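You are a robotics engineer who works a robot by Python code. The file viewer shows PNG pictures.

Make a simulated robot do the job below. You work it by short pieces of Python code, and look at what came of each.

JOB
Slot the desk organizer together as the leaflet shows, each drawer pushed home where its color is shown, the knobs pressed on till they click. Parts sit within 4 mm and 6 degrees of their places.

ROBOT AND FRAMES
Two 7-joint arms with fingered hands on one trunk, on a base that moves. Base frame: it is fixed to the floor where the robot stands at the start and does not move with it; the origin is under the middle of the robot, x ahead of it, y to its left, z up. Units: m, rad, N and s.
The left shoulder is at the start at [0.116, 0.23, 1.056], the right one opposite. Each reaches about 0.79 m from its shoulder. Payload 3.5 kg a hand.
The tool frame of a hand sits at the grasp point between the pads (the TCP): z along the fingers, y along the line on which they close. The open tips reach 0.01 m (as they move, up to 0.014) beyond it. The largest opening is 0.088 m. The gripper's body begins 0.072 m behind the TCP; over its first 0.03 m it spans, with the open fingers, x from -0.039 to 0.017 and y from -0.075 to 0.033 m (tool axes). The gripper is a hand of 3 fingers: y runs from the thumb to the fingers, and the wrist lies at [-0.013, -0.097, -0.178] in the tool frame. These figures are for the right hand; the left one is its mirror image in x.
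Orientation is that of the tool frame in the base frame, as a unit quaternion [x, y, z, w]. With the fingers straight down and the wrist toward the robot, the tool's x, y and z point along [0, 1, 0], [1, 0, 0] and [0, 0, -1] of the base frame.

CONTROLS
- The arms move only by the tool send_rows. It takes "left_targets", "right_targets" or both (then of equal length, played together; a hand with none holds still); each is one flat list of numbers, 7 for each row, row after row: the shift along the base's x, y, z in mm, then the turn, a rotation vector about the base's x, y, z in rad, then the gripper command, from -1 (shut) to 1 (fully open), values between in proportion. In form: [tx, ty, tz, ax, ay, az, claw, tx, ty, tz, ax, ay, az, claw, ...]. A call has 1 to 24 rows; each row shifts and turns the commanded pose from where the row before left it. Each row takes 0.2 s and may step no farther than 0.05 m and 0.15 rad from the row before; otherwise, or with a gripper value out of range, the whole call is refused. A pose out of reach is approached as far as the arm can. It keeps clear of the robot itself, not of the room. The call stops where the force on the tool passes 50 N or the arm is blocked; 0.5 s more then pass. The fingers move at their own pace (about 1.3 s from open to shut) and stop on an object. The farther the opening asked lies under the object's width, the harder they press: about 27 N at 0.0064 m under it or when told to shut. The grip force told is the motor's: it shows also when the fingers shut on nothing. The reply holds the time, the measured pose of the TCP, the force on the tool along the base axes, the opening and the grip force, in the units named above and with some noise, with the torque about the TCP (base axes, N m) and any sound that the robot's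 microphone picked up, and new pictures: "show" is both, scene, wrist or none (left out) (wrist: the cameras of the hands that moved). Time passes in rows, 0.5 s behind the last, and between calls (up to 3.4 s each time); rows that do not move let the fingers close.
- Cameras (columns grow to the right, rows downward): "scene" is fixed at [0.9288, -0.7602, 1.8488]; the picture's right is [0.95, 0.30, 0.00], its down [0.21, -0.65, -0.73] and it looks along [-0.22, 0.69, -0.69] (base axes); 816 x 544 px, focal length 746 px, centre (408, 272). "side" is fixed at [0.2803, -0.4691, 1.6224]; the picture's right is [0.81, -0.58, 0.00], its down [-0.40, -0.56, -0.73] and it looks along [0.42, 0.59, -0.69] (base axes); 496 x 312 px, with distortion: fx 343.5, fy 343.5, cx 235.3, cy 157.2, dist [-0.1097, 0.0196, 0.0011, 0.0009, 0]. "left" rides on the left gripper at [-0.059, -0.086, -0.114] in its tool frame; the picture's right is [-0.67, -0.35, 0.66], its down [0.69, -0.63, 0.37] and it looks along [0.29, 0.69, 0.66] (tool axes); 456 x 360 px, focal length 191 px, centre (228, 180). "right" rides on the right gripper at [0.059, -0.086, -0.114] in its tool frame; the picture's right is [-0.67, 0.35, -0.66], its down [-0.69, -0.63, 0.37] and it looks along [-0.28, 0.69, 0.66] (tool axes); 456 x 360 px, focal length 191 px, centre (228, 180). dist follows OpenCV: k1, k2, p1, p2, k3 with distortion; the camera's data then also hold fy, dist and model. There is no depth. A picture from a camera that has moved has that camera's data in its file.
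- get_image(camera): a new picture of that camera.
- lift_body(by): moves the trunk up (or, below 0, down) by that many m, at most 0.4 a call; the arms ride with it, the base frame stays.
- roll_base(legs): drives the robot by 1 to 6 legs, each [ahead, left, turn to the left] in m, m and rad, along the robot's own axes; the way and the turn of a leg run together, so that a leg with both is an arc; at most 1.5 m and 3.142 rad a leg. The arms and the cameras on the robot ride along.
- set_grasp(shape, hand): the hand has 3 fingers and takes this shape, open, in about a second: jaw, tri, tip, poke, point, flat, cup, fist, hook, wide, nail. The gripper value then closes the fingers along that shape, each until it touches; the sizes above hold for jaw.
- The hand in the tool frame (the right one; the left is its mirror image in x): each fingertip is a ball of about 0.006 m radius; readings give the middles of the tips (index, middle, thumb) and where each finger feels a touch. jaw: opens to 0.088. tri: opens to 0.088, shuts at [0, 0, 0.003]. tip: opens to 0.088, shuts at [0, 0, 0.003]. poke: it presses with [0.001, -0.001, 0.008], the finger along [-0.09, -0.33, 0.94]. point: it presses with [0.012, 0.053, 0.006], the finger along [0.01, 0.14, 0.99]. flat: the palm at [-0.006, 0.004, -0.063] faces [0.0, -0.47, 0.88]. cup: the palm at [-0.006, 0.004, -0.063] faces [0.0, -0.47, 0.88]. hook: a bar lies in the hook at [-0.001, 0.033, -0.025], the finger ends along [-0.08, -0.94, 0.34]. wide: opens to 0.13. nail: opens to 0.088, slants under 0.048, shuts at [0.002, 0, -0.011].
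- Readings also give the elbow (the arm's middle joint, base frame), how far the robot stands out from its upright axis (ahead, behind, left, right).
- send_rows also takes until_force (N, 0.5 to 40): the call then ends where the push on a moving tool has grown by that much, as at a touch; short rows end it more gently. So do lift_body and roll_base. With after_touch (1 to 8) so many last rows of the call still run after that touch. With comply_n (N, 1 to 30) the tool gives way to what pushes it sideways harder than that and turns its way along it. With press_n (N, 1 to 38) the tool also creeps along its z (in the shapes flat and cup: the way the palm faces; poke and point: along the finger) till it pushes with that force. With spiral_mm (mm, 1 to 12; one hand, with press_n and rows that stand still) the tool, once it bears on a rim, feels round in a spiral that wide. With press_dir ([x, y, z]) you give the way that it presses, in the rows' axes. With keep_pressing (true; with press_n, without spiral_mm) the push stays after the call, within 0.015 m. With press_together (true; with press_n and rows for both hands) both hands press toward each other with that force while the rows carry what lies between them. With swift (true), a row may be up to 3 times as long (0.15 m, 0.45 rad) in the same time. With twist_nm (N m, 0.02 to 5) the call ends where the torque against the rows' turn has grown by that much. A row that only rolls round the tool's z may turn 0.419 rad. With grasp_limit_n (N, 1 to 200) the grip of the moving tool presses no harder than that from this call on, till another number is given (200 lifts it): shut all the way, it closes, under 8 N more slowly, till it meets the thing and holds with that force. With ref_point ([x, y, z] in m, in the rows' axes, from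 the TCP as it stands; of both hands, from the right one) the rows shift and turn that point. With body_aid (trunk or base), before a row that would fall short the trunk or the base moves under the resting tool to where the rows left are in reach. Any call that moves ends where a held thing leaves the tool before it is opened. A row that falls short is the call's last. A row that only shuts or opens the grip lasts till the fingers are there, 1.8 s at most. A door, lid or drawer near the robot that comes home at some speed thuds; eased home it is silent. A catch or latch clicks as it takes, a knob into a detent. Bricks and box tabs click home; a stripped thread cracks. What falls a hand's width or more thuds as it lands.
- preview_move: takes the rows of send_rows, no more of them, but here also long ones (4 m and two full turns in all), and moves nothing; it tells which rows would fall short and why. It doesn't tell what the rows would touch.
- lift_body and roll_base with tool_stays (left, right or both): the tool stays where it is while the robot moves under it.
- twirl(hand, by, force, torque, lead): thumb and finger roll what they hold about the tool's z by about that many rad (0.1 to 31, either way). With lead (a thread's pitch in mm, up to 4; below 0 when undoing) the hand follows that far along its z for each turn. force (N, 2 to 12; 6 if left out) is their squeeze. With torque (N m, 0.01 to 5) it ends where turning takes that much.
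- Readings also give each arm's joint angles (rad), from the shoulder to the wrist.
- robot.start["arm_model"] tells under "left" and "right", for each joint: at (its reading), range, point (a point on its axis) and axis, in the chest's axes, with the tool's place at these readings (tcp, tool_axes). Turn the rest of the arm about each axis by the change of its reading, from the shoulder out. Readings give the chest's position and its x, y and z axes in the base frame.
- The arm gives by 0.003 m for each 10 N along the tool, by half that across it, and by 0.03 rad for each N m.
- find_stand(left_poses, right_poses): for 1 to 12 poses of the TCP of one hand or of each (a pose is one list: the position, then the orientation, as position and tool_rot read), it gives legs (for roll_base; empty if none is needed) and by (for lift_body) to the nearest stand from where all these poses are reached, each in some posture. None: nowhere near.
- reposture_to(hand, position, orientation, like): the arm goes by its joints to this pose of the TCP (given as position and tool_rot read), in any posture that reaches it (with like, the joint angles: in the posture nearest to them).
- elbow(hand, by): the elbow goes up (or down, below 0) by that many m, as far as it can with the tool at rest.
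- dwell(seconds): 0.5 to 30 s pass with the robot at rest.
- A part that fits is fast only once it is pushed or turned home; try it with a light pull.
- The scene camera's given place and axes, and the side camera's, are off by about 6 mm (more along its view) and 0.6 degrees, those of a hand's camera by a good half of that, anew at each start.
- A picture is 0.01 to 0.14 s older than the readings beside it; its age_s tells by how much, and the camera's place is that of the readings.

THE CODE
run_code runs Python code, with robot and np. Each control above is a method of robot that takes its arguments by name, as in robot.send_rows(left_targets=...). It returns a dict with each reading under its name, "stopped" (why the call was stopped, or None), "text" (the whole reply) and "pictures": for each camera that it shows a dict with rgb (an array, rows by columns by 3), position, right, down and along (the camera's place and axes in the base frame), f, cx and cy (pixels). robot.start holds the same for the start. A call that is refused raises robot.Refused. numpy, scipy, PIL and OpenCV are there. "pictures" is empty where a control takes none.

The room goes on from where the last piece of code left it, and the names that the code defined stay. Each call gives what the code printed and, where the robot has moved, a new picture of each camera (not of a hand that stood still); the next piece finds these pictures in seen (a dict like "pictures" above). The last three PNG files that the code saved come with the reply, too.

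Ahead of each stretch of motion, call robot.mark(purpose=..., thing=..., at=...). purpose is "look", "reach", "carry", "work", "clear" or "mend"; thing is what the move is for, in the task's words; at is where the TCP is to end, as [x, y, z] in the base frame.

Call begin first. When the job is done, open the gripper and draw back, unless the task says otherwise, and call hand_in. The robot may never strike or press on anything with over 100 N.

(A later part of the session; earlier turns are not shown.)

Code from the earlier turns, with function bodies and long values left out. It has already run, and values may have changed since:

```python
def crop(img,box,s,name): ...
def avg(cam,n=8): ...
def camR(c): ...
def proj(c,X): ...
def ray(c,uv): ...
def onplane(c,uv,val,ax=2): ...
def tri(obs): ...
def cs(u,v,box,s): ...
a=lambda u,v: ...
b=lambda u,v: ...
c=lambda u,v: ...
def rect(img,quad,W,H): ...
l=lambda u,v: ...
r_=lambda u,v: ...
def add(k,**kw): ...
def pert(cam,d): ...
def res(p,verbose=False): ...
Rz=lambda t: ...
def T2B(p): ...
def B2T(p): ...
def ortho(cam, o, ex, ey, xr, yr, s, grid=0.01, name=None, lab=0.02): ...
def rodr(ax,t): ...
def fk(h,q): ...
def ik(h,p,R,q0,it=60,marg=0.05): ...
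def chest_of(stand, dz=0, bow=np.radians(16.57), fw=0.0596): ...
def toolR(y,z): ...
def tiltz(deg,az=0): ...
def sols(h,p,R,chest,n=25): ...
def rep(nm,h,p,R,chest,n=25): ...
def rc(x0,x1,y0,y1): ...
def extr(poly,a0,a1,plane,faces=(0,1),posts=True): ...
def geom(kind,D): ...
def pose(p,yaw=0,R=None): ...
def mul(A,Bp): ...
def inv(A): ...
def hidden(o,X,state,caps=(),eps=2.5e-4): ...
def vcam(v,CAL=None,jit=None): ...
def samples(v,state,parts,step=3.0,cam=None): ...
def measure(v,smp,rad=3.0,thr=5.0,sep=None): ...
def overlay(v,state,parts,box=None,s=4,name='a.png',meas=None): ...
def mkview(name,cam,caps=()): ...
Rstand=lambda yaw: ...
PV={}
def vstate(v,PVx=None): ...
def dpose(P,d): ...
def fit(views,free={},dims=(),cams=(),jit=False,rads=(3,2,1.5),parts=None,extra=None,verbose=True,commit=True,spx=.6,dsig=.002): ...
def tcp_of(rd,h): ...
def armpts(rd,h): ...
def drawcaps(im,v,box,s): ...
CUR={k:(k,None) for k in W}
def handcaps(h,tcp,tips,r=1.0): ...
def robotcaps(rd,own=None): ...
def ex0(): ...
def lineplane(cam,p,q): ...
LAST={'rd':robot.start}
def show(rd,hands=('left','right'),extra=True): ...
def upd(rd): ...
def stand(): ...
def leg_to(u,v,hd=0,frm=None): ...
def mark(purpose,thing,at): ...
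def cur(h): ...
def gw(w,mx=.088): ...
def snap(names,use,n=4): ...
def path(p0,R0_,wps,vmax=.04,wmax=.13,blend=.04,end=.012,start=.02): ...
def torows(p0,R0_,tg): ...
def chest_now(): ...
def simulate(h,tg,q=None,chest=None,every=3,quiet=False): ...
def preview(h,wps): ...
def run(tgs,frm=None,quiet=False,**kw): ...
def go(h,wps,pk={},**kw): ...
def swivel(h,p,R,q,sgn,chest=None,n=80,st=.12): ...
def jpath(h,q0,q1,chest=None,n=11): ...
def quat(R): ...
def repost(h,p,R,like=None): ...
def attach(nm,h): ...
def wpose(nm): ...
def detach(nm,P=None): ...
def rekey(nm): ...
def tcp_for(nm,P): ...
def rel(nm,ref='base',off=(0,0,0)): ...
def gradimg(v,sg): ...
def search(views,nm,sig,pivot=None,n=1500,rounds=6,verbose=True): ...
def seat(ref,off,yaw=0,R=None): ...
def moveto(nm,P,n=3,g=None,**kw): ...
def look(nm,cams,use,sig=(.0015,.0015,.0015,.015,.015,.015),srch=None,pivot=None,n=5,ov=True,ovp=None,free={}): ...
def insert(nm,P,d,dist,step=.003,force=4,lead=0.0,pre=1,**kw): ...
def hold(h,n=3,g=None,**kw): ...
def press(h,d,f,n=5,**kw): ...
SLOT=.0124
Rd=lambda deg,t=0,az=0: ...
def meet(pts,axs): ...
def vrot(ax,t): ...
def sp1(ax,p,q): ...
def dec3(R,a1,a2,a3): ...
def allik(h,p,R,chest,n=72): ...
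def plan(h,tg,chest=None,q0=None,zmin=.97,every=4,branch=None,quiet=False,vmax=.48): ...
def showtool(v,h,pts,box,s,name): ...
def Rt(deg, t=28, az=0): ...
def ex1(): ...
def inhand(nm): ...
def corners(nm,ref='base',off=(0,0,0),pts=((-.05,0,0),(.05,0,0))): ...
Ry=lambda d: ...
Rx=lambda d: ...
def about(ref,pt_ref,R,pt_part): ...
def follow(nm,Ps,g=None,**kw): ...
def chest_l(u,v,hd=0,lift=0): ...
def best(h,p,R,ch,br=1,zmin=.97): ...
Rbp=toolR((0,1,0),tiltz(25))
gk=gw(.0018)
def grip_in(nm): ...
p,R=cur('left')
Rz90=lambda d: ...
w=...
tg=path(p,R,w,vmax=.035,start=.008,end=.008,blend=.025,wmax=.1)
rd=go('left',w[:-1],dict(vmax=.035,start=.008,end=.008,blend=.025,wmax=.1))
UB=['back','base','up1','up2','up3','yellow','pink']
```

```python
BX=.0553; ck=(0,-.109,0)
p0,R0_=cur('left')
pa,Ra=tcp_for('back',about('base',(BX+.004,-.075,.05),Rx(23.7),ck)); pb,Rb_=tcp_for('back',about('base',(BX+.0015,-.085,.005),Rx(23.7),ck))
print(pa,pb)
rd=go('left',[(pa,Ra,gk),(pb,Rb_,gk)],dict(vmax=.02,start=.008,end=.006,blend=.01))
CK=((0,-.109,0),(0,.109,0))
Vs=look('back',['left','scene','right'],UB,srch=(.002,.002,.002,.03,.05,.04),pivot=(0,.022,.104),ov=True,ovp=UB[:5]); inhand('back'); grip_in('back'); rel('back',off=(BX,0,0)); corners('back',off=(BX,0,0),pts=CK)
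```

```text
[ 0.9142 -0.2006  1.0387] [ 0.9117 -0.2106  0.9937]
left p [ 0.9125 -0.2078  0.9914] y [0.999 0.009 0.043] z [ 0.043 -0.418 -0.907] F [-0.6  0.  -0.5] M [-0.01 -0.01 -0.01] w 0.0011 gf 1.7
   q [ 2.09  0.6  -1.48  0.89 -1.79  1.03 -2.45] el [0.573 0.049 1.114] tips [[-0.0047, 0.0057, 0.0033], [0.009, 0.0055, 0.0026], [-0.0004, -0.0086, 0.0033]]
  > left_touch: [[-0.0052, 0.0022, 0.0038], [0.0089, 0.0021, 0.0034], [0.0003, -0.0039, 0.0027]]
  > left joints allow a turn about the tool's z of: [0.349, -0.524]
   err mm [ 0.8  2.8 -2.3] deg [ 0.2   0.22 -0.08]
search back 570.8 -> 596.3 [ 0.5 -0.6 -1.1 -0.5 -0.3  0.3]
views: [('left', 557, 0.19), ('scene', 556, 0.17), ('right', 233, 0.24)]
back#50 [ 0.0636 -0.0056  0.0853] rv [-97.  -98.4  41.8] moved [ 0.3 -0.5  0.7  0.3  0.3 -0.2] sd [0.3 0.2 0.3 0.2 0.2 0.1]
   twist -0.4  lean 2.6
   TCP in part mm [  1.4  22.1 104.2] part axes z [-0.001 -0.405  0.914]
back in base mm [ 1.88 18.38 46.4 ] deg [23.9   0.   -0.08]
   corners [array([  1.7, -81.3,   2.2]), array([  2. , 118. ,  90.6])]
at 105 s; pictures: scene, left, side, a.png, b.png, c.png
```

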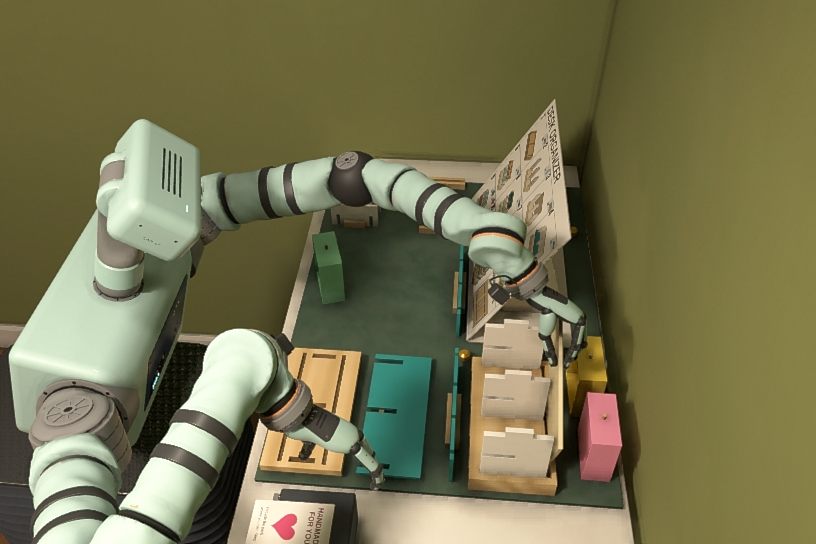

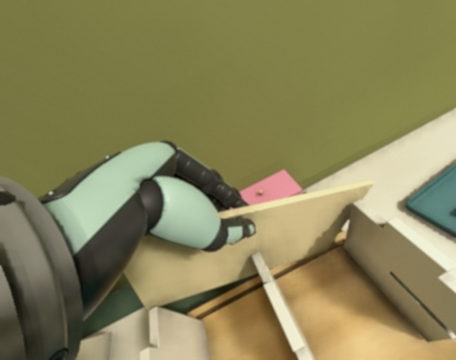

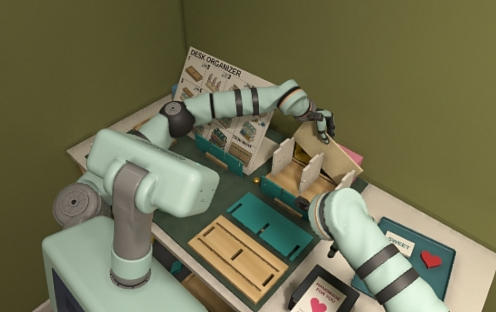

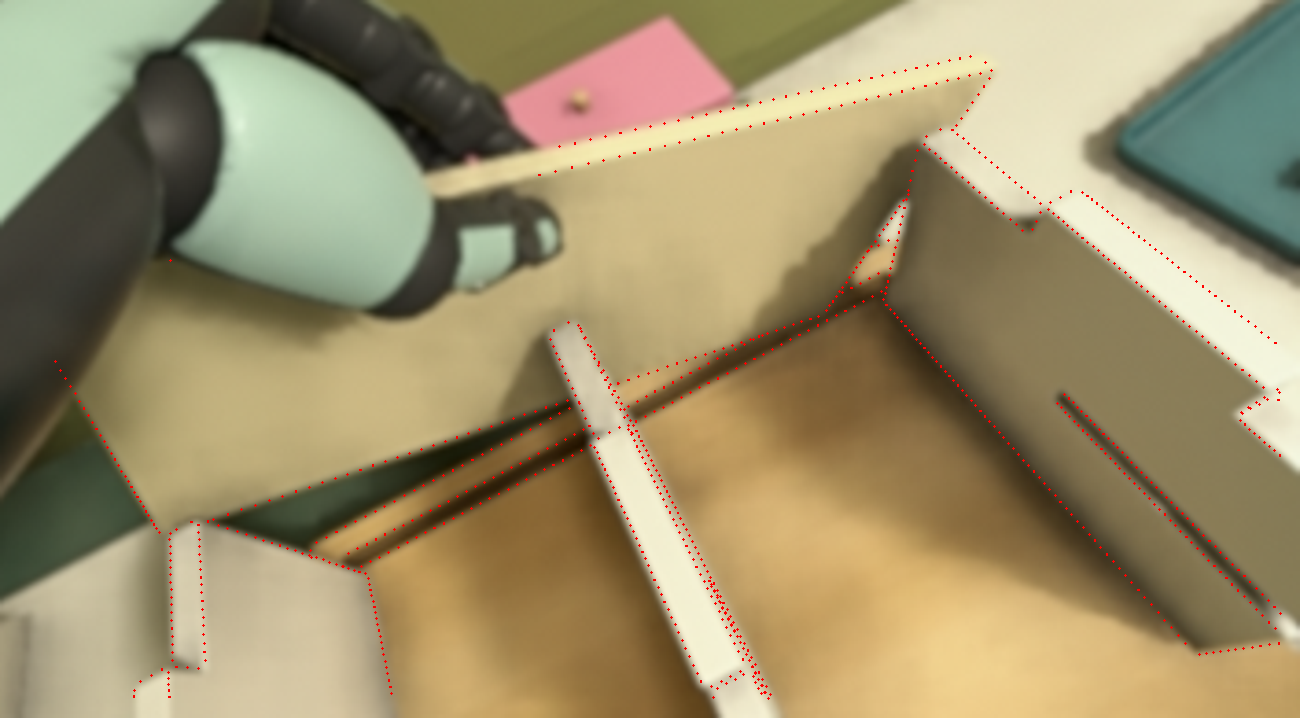

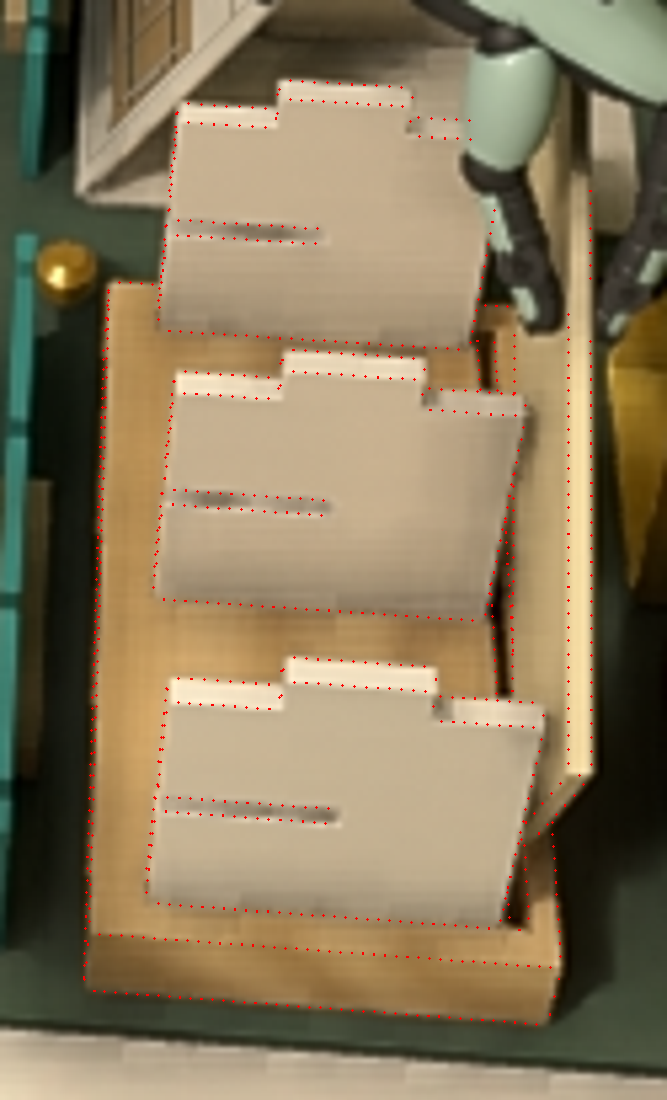

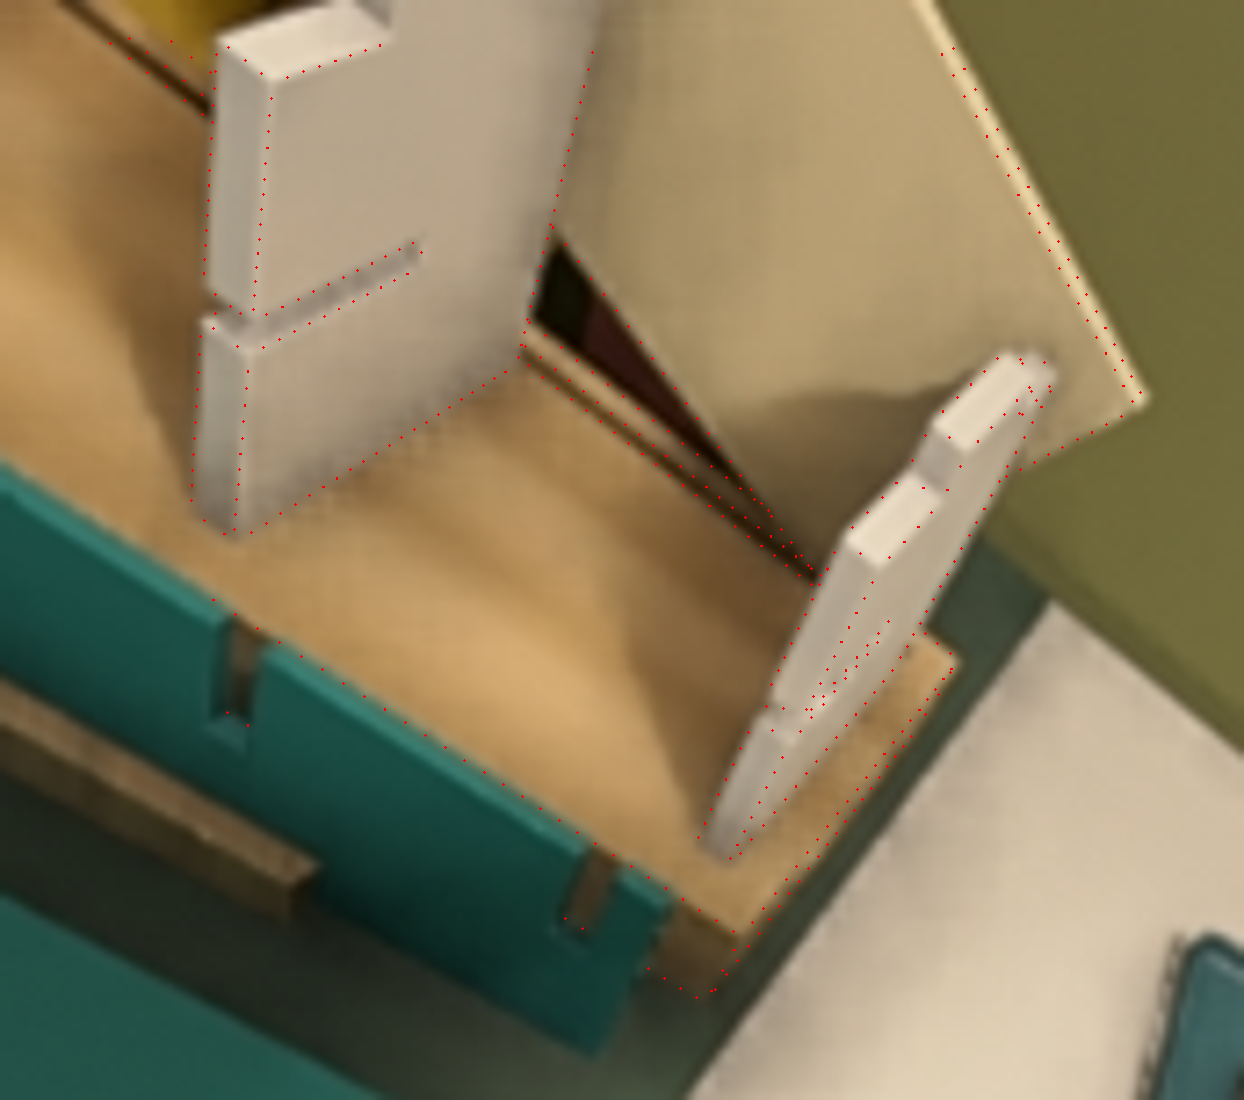

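```python
rd=follow('back',[about('base',(BX,-.085,.0015),Rx(23.9),ck),about('base',(BX,-.087,-.002),Rx(23.9),ck),about('base',(BX,-.090,-.006),Rx(23.9),ck),about('base',(BX,-.093,-.009),Rx(23.9),ck)],until_force=3)
Vs=look('back',['left','scene','right'],UB,srch=(.001,.002,.002,.02,.05,.02),pivot=(0,.022,.104),ov=False); inhand('back'); grip_in('back'); rel('back',off=(BX,0,0)); corners('back',off=(BX,0,0),pts=CK)
overlay(Vs[0],vstate(Vs[0]),UB[:5],name='a.png')
```

```text
left p [ 0.9101 -0.2205  0.9805] y [0.999 0.009 0.043] z [ 0.043 -0.418 -0.907] F [ 0.1  0.4 -0.7] M [-0.05 -0.03  0.01] w 0.0009 gf 2.7
   q [ 2.09  0.57 -1.48  0.9  -1.81  1.01 -2.41] el [0.575 0.04  1.114] tips [[-0.0045, 0.0054, 0.0041], [0.009, 0.0055, 0.0026], [-0.0004, -0.0086, 0.0033]]
  > left_touch: [[-0.0052, 0.0016, 0.0027], [0.0094, 0.0028, 0.0031], [-0.0004, -0.004, 0.0033]]
  > left joints allow a turn about the tool's z of: [0.349, -0.524]
   err mm [-0.4 -1.   0.3] deg [-0.    0.02 -0.08]
search back 354.1 -> 577.7 [ 0.9 -0.2 -1.5  0.5 -6.  -0.3]
views: [('left', 585, 0.16), ('scene', 532, 0.17), ('right', 236, 0.24)]
back#51 [ 0.055  -0.0074  0.0912] rv [-100.5 -101.9   36.5] moved [-0.3 -0.5  1.3  0.2  0.2 -0.1] sd [0.3 0.2 0.3 0.2 0.2 0.1]
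   twist -0.5  lean 3.4
   TCP in part mm [  1.5  21.7 104.5] part axes z [ 0.012 -0.31   0.951]
back in base mm [-2.06 -4.59 33.66] deg [18.06  0.79 -0.4 ]
   corners [array([  -3. , -108.2,   -0.1]), array([-1.1, 99. , 67.5])]
at 106 s; pictures: scene, left, side, a.png
```

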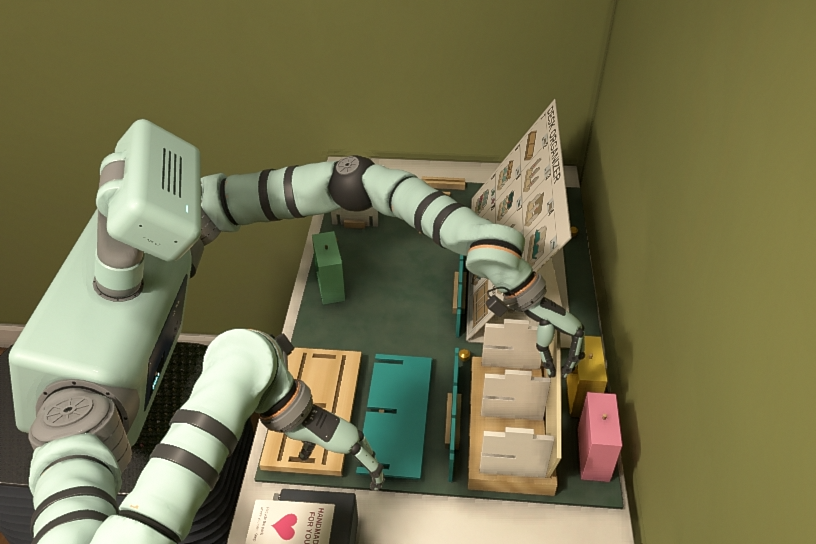

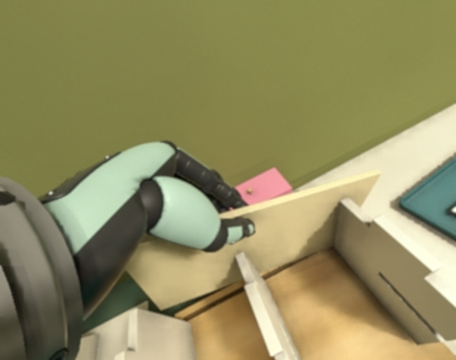

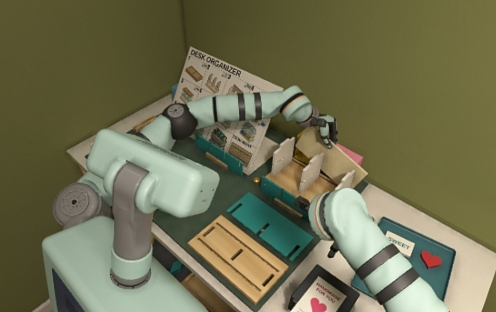

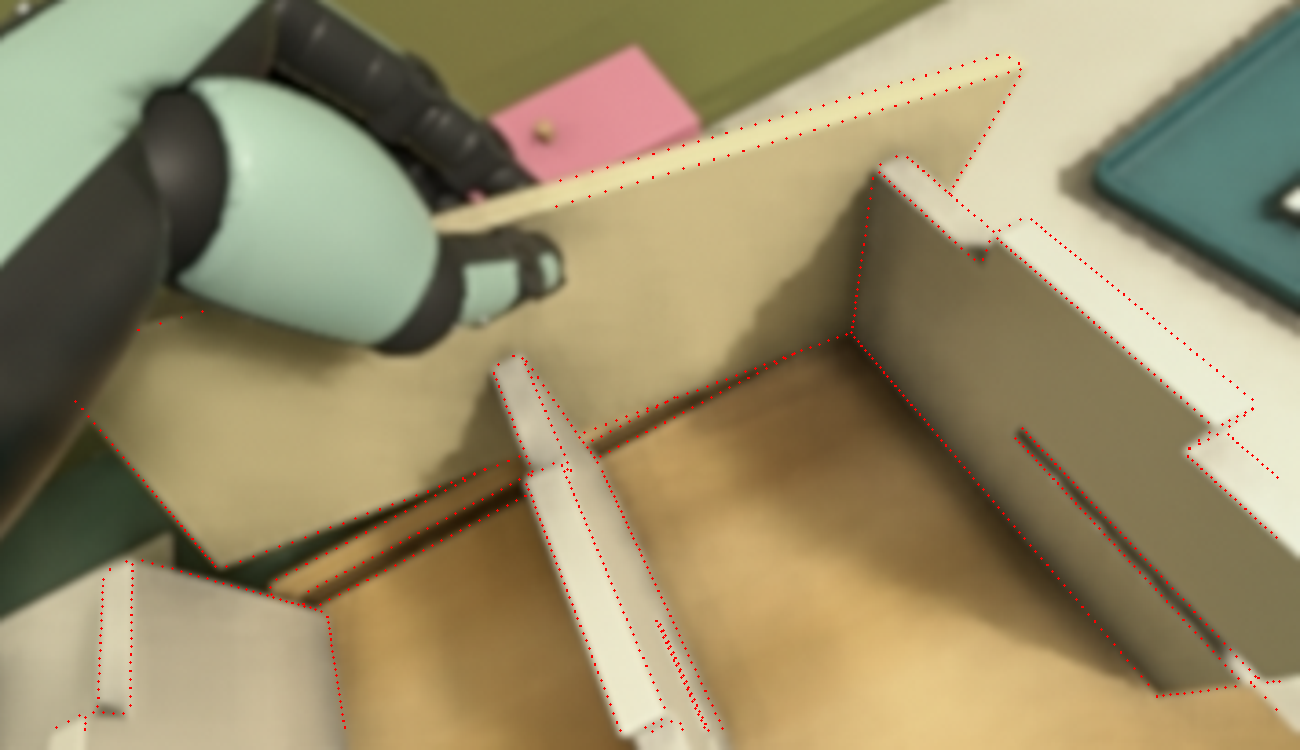

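```python
mark('mend','back panel',cur('left')[0])
Rl_=lambda lean,t:Ry(lean)@Rx(t)
rd=follow('back',[about('base',(BX-.0025,-.100,-.0005),Rl_(2.5,18),ck),about('base',(BX-.0012,-.094,-.0015),Rl_(3,18),ck),about('base',(BX,-.091,-.0025),Rl_(3,18),ck),about('base',(BX+.001,-.089,-.0035),Rl_(3,18),ck),about('base',(BX+.002,-.087,-.0045),Rl_(2.5,18),ck),about('base',(BX+.0015,-.085,-.0065),Rl_(1.5,18),ck)],until_force=3)
Vs=look('back',['left','scene','right'],UB,srch=(.001,.002,.002,.03,.05,.02),pivot=(0,.022,.104),ov=False); inhand('back'); grip_in('back'); rel('back',off=(BX,0,0)); corners('back',off=(BX,0,0),pts=CK)
overlay(Vs[0],vstate(Vs[0]),UB[:5],name='a.png')
```

```text
left p [ 0.9154 -0.1966  0.9727] y [0.999 0.013 0.031] z [ 0.034 -0.424 -0.905] F [-0.6  0.4 -0.4] M [-0.04  0.03  0.01] w 0.0019 gf 1.2
   q [ 2.06  0.62 -1.48  0.91 -1.79  1.   -2.44] el [0.574 0.062 1.108] tips [[-0.0057, 0.0063, 0.0047], [0.0098, 0.0061, 0.003], [0.0001, -0.0101, 0.0034]]
  > left_touch: [[-0.0062, 0.0006, 0.0029], [0.0096, 0.0011, 0.0026], [0.0003, -0.0053, 0.0037]]
  > left joints allow a turn about the tool's z of: [0.349, -0.524]
   err mm [-0.5  0.5 -1.3] deg [-0.31  0.   -0.07]
search back 443.6 -> 559.9 [ 0.1 -1.3 -0.7 -0.4  1.6  0.6]
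views: [('left', 519, 0.21), ('scene', 539, 0.15), ('right', 236, 0.26)]
back#52 [ 0.0579 -0.0077  0.0897] rv [ -98.9 -101.1   38. ] moved [ 0.2 -0.1  0.8  0.4  0.3 -0.1] sd [0.3 0.3 0.4 0.2 0.2 0.1]
   twist -0.2  lean 3.4
   TCP in part mm [  2.1  22.1 104.7] part axes z [ 0.02  -0.336  0.942]
back in base mm [ 1.62 21.9  25.97] deg [19.6   1.3  -0.68]
   corners [array([ -0.1, -80.8, -10.6]), array([  3.3, 124.6,  62.5])]
at 108 s; pictures: scene, left, side, a.png
```

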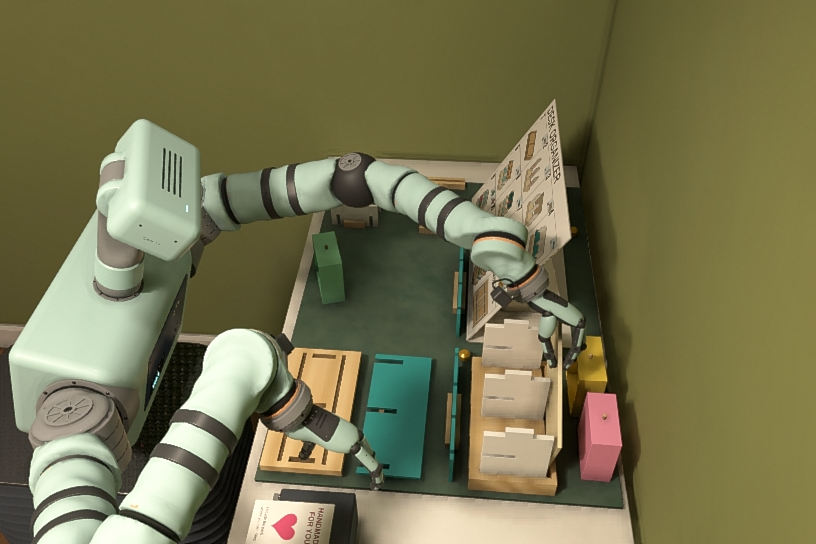

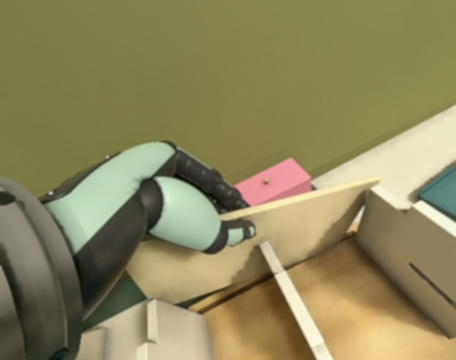

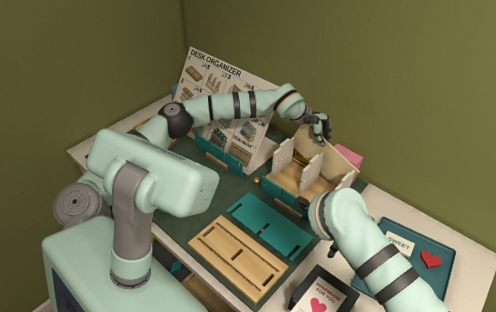

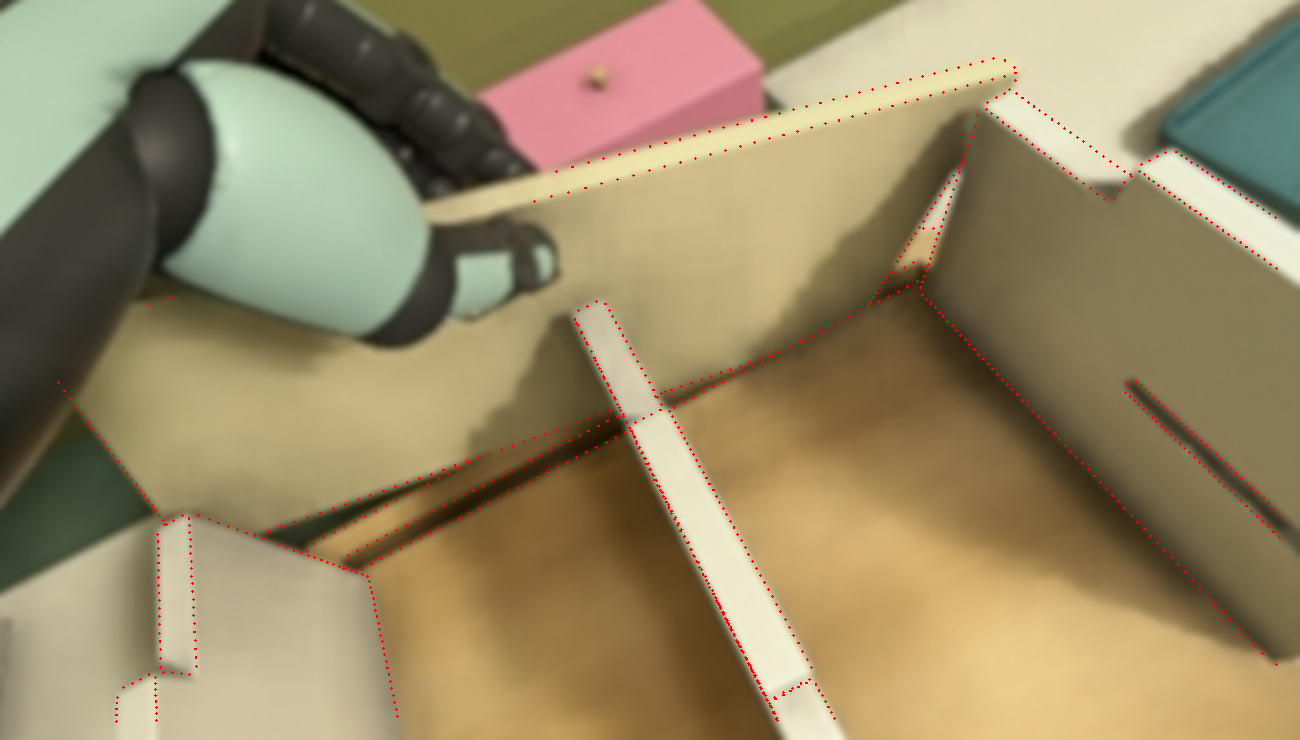

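```python
mark('carry','back panel',(.911,-.182,.933))
gp=inv(PV[CUR['back'][0]])[0]; R=cur('left')[1]
def arc(th,dy=0,dz=0):
    P=about('base',(BX,-.1093+SLOT*np.tan(np.radians(th))+dy,-SLOT+dz),Rx(th),ck); return (P[0]+P[1]@(gp-[.0008,0,0]),R,gk)
tg=[arc(18,.016),arc(15,.011),arc(12,.007),arc(9,.005),arc(6.5,.003),arc(5,.001),arc(4.2,-.001)]
rd=run({'left':tg},until_force=4)
Vs=look('back',['left','scene','right'],UB,srch=(.001,.002,.002,.03,.2,.02),pivot=(0,.022,.104),ov=False); inhand('back'); grip_in('back'); rel('back',off=(BX,0,0)); corners('back',off=(BX,0,0),pts=CK)
overlay(Vs[0],vstate(Vs[0]),UB[:5],name='a.png'); overlay(Vs[1],vstate(Vs[1]),UB[:5],name='b.png')
```

```text
left p [ 0.9099 -0.189   0.9437] y [0.999 0.014 0.029] z [ 0.033 -0.425 -0.905] F [0.1 0.1 0. ] M [ 0.05 -0.02 -0.03] w 0.0013 gf 2.3
   q [ 2.01  0.66 -1.49  1.01 -1.84  0.94 -2.36] el [0.576 0.073 1.094] tips [[-0.0057, 0.0063, 0.0047], [0.0088, 0.007, 0.0039], [-0.0003, -0.0091, 0.0023]]
  > left_touch: [[-0.0056, 0.0022, 0.0039], [0.0096, 0.0028, 0.0027], [0.0003, -0.0037, 0.0038]]
  > left joints allow a turn about the tool's z of: [0.349, -0.698]
   err mm [-0.7  1.5  1.3] deg [-0.05  0.1   0.05]
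search back 124.4 -> 352.8 [ -0.6   1.5   1.1  -2.3 -15.   -0. ]
views: [('left', 538, 0.18), ('scene', 531, 0.17), ('right', 227, 0.24)]
back#53 [ 0.0328 -0.0034  0.1041] rv [-109.5 -111.    27.2] moved [ 0.5 -0.9  1.4  0.5 -0.5 -0.1] sd [0.5 0.8 0.4 0.3 0.3 0.3]
   twist 0.3  lean 1.7
   TCP in part mm [  0.5  22.3 106.9] part axes z [-0.006 -0.072  0.997]
back in base mm [ 0.68  0.59 -5.27] deg [ 4.11 -0.32 -0.09]
   corners [array([   0.5, -108.1,  -13.1]), array([  0.8, 109.3,   2.5])]
at 110 s; pictures: scene, left, side, a.png, b.png
```

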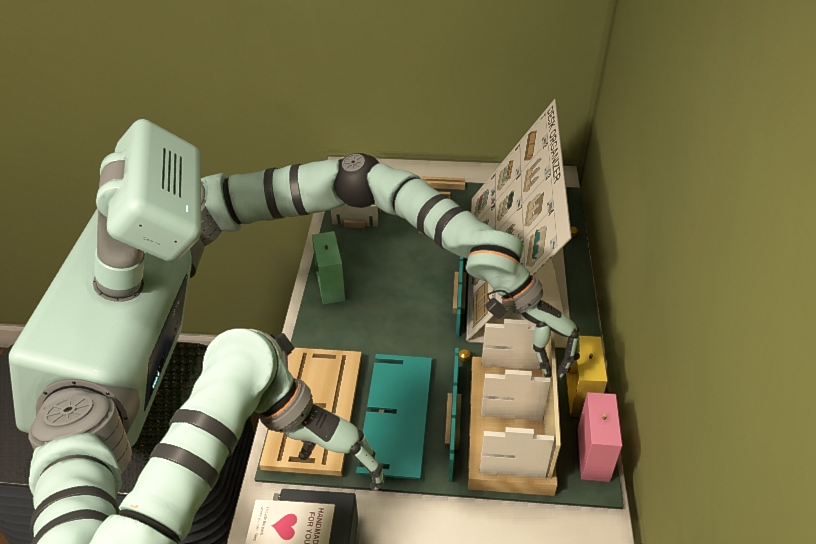

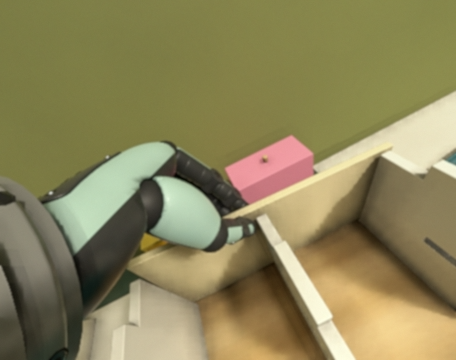

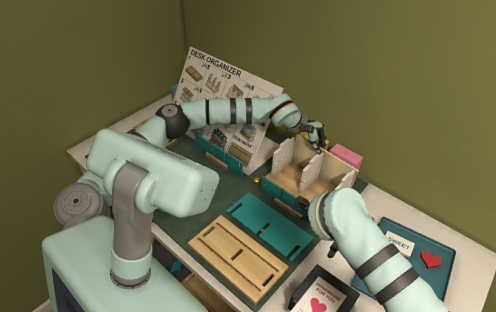

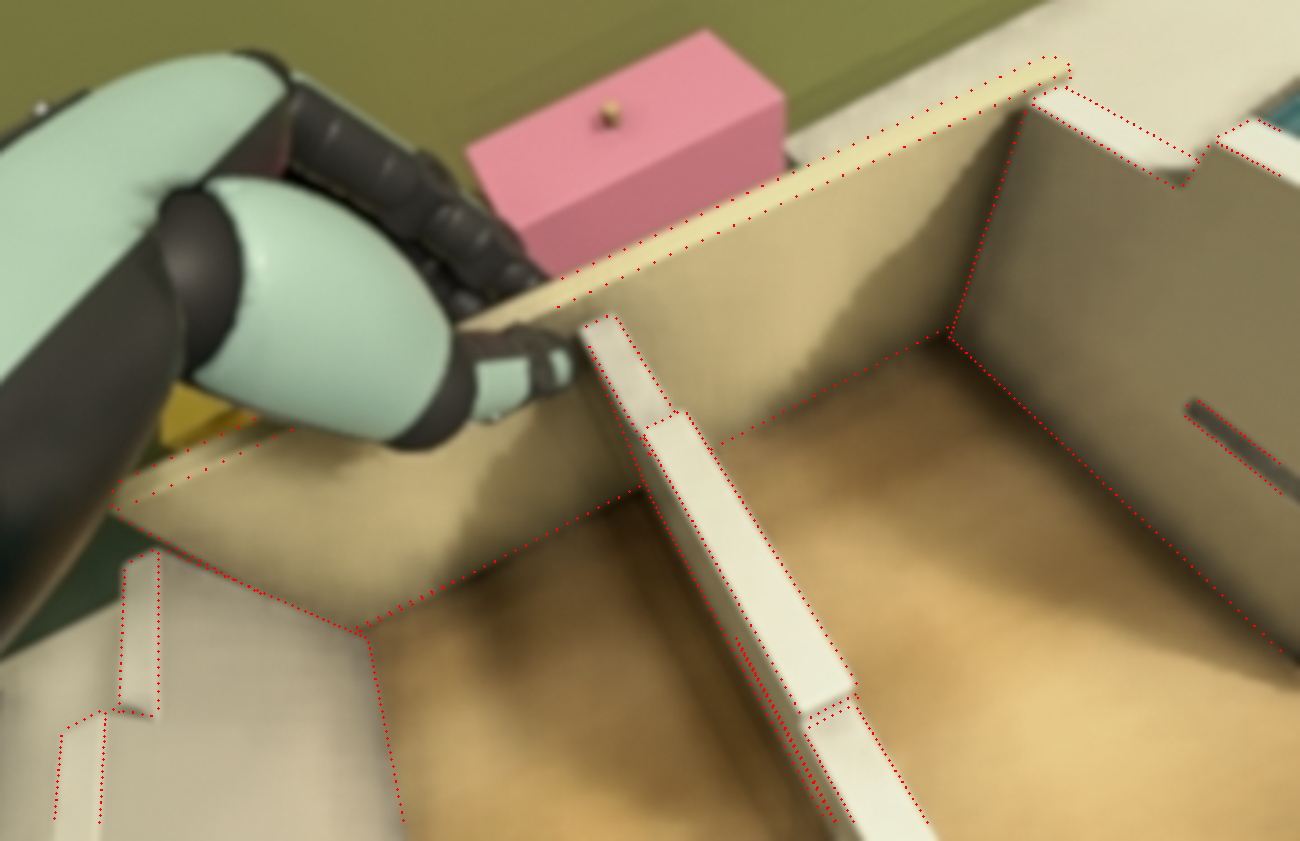

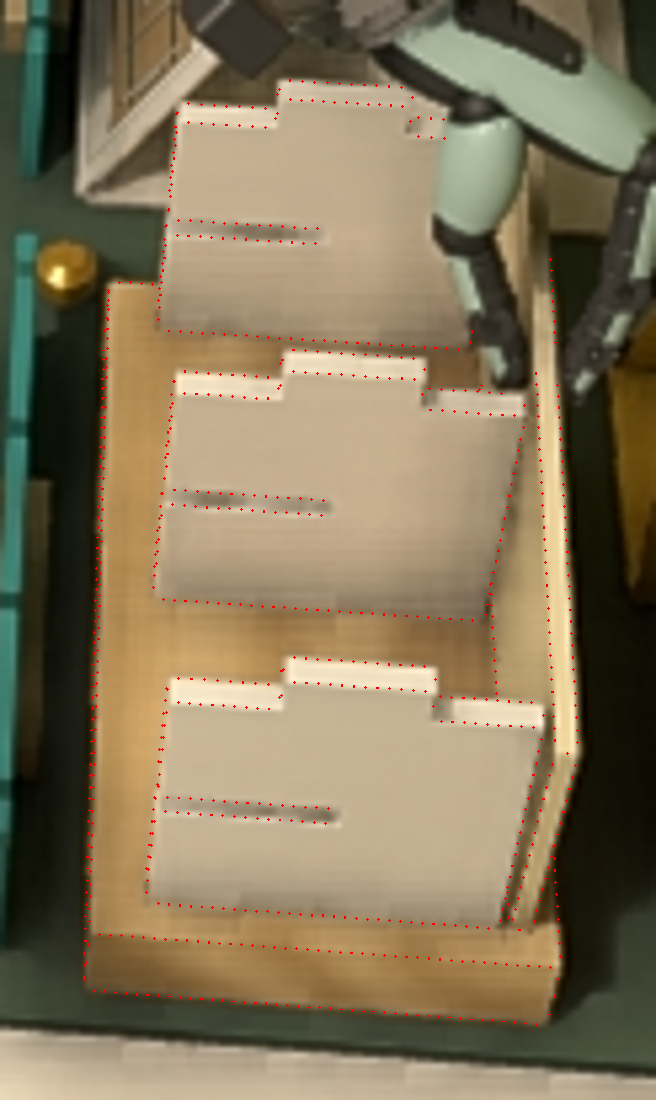

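```python
gp=inv(PV[CUR['back'][0]])[0]; R=cur('left')[1]
def arc(th,dy=0,dz=0):
    P=about('base',(BX+.0005,-.1093+SLOT*np.tan(np.radians(th))+dy,-SLOT-.0005+dz),Rx(th),ck); return (P[0]+P[1]@gp,R,gk)
tg=[arc(3.5,-.0012),arc(2.7,-.0014),arc(1.8,-.001),arc(.9,-.0006),arc(0,-.0004),arc(0,-.0004,-.002)]
rd=run({'left':tg},until_force=4)
Vs=look('back',['left','scene','right'],UB,srch=(.001,.001,.002,.02,.06,.02),pivot=(0,.022,.104),ov=False); inhand('back'); grip_in('back'); rel('back',off=(BX,0,0)); corners('back',off=(BX,0,0),pts=CK)
overlay(Vs[0],vstate(Vs[0]),UB[:5],name='a.png'); overlay(Vs[1],vstate(Vs[1]),UB[:5],name='b.png')
```

```text
left p [ 0.9105 -0.1847  0.9342] y [0.999 0.014 0.029] z [ 0.033 -0.425 -0.905] F [-0.2  0.6  2.5] M [-0.01 -0.02  0.  ] w 0.0025 gf 2.9
   q [ 1.99  0.68 -1.49  1.03 -1.84  0.92 -2.35] el [0.573 0.078 1.09 ] tips [[-0.0048, 0.0065, 0.0041], [0.0087, 0.0059, 0.0016], [-0.0011, -0.0106, 0.0027]]
  > left_touch: [[-0.0052, 0.0008, 0.0034], [0.0084, 0.0011, 0.0035], [-0.0015, -0.0049, 0.0033]]
  > left joints allow a turn about the tool's z of: [0.349, -0.698]
   err mm [ 0.2 -2.2  1.5] deg [0. 0. 0.]
search back 315.1 -> 414.4 [ 1.2 -1.4 -1.1 -0.7 -4.2  0.1]
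views: [('left', 581, 0.25), ('scene', 509, 0.17), ('right', 221, 0.24)]
back#54 [ 0.028  -0.0037  0.1045] rv [-112.  -113.5   24.2] moved [ 1.4 -0.2 -0.6  0.3  0.3 -0.1] sd [0.7 0.8 0.4 0.4 0.3 0.3]
   twist 0.5  lean 1.3
   TCP in part mm [  1.6  19.5 106.4] part axes z [-0.013 -0.004  1.   ]
back in base mm [  0.96   0.31 -13.09] deg [ 0.22 -0.73 -0.05]
   corners [array([   0.9, -108.7,  -13.5]), array([  1. , 109.3, -12.7])]
at 112 s; pictures: scene, left, side, a.png, b.png
```

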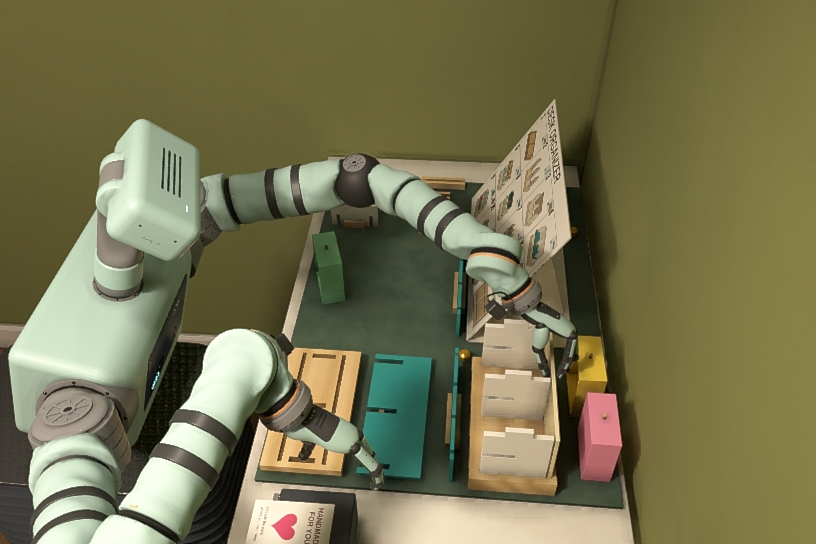

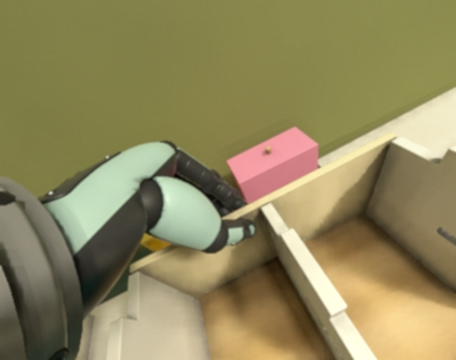

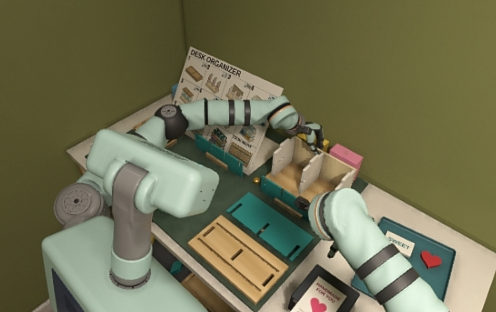

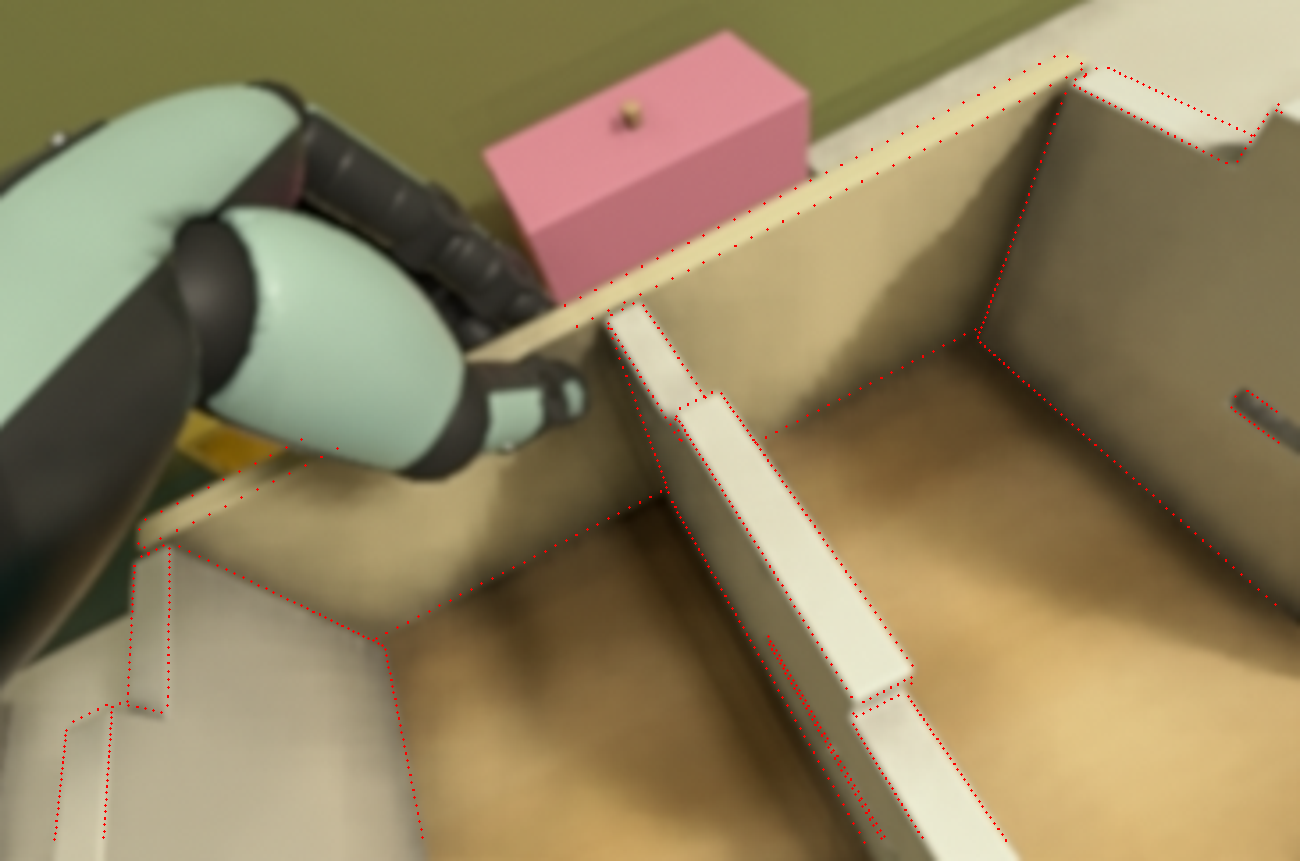

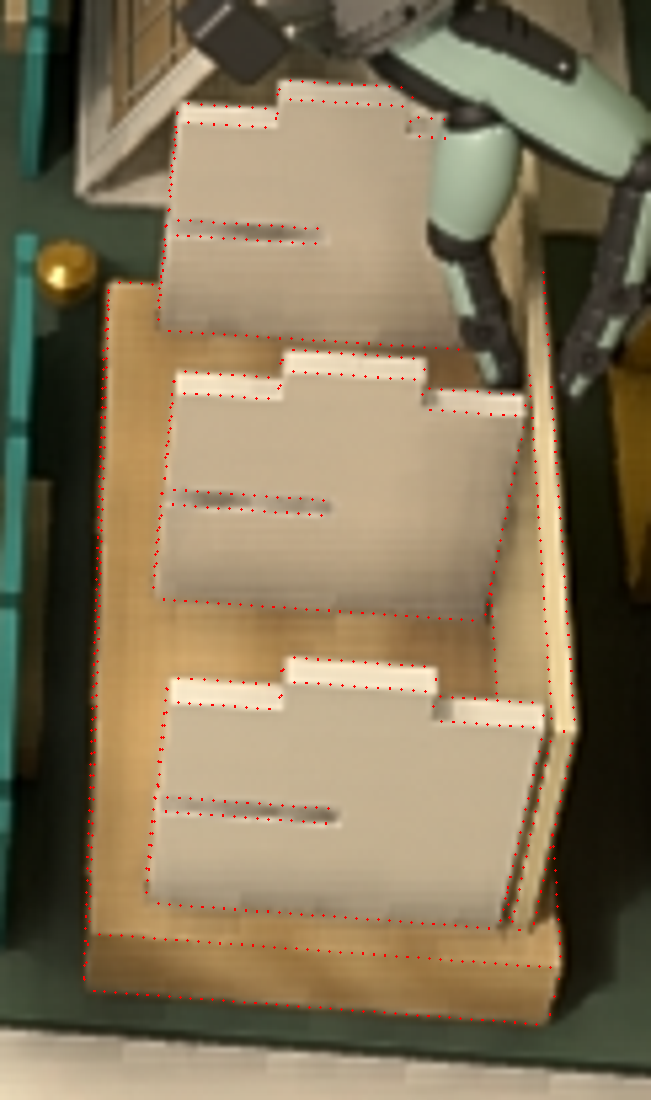

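```python
detach('back',seat('base',(BX+.0003,0,-SLOT)))
p,R=cur('left'); g=gw(.024)
mark('clear','back panel',p+[-.01,.02,.06]); run({'left':[(p+[0,.002,.001],R,g)]},quiet=True)
ps=np.array([.6653,-.1992+.026,.8227])
mark('reach','shelf',ps)
rd=upd(robot.set_grasp(shape='wide',hand='right')); show(rd,['right'])
p,R=cur('left'); Rpark=Rd(-30,10,-30)
wL=[(p+[-.004,.018,.05],R,g),((.80,-.06,1.03),R,g),((.70,.09,1.0),Rpark,g)]
wR=[((.62,-.36,1.0),Rd(-90),.9),((.645,-.24,.95),Rd(-155),.9),(ps+[0,0,.07],Rd(-180.7),.9)]
tL=path(p,R,wL,start=.01); tR=path(*cur('right'),wR,start=.015)
print(len(tL),len(tR))
plan('left',tL,q0=LAST['rd']['left_joint angles']); plan('right',tR,q0=LAST['rd']['right_joint angles'])
preview('left',wL)
```

```text
right p [ 0.6193 -0.4295  1.0247] y [ 0.967 -0.255  0.003] z [ 0.005  0.008 -1.   ] F [-0.5  0.2 -0.6] M [ 0.01 -0.01  0.02] w 0.1283 gf 0.0
   q [ 2.    1.57 -1.05  2.32 -2.32  2.07 -2.38] el [ 0.413 -0.68   1.144] tips [[0.0055, 0.0673, -0.0101], [-0.009, 0.07, -0.0106], [0.0, -0.07, -0.0122]]
13 25
cost 1024.15 min margin 0.05
   0 [ 0.91  -0.178  0.944] [ 2.04  0.67 -1.59  0.98 -1.71  0.87 -2.38] el [0.57 0.07 1.11] wr [ 0.81 -0.09  1.1 ]
   4 [ 0.84  -0.098  1.013] [ 2.42  1.01 -2.01  1.45 -1.4   0.72 -2.29] el [0.51 0.16 1.2 ] wr [ 0.74 -0.01  1.17]
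   8 [0.753 0.011 1.016] [ 2.84  1.33 -2.49  1.85  2.2  -0.56  0.71] el [0.41 0.23 1.24] wr [0.65 0.09 1.17]
   12 [0.7  0.09 1.  ] [ 2.82  1.74 -2.34  2.01  2.08 -0.82  0.37] el [0.35 0.31 1.16] wr [0.6  0.16 1.16]
cost 1.24 min margin 0.21
   0 [ 0.619 -0.427  1.024] [ 2.13  1.54 -1.23  2.3  -2.32  2.02 -2.29] el [ 0.42 -0.68  1.16] wr [ 0.52 -0.41  1.2 ]
   4 [ 0.62  -0.402  1.015] [ 2.29  1.3  -1.42  2.22 -2.49  2.43 -1.98] el [ 0.47 -0.62  1.18] wr [ 0.54 -0.34  1.19]
   8 [ 0.62  -0.375  1.005] [ 2.6   1.06 -1.84  2.02 -2.13  2.35 -1.46] el [ 0.48 -0.55  1.24] wr [ 0.58 -0.29  1.18]
   12 [ 0.625 -0.337  0.99 ] [ 2.56  0.84 -1.9   1.76 -1.94  2.45 -1.13] el [ 0.51 -0.49  1.24] wr [ 0.63 -0.24  1.17]
   16 [ 0.636 -0.283  0.968] [ 2.53  0.62 -2.03  1.44 -1.57  2.39 -0.75] el [ 0.52 -0.42  1.22] wr [ 0.69 -0.2   1.15]
   20 [ 0.649 -0.226  0.937] [ 2.38  0.48 -1.98  1.16 -1.33  2.33 -0.29] el [ 0.55 -0.39  1.18] wr [ 0.74 -0.18  1.12]
   24 [ 0.665 -0.173  0.893] [ 2.24  0.35 -1.95  0.94 -1.13  2.16  0.1 ] el [ 0.56 -0.36  1.13] wr [ 0.76 -0.16  1.07]
left hand would fall short: row 3 (row 3: joint 7 at its end (1 is at the shoulder); short by 0.033 m and 0.122 rad; another posture of the arm reaches the last pose; with body_aid the robot looks for a place from which the rows are in reach)
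left fingertips at the last pose, as now bent (base frame): [[0.683, 0.22, 0.998], [0.687, 0.234, 0.999], [0.65, 0.237, 0.993]]
at 114 s; pictures: scene, right, left, side
```

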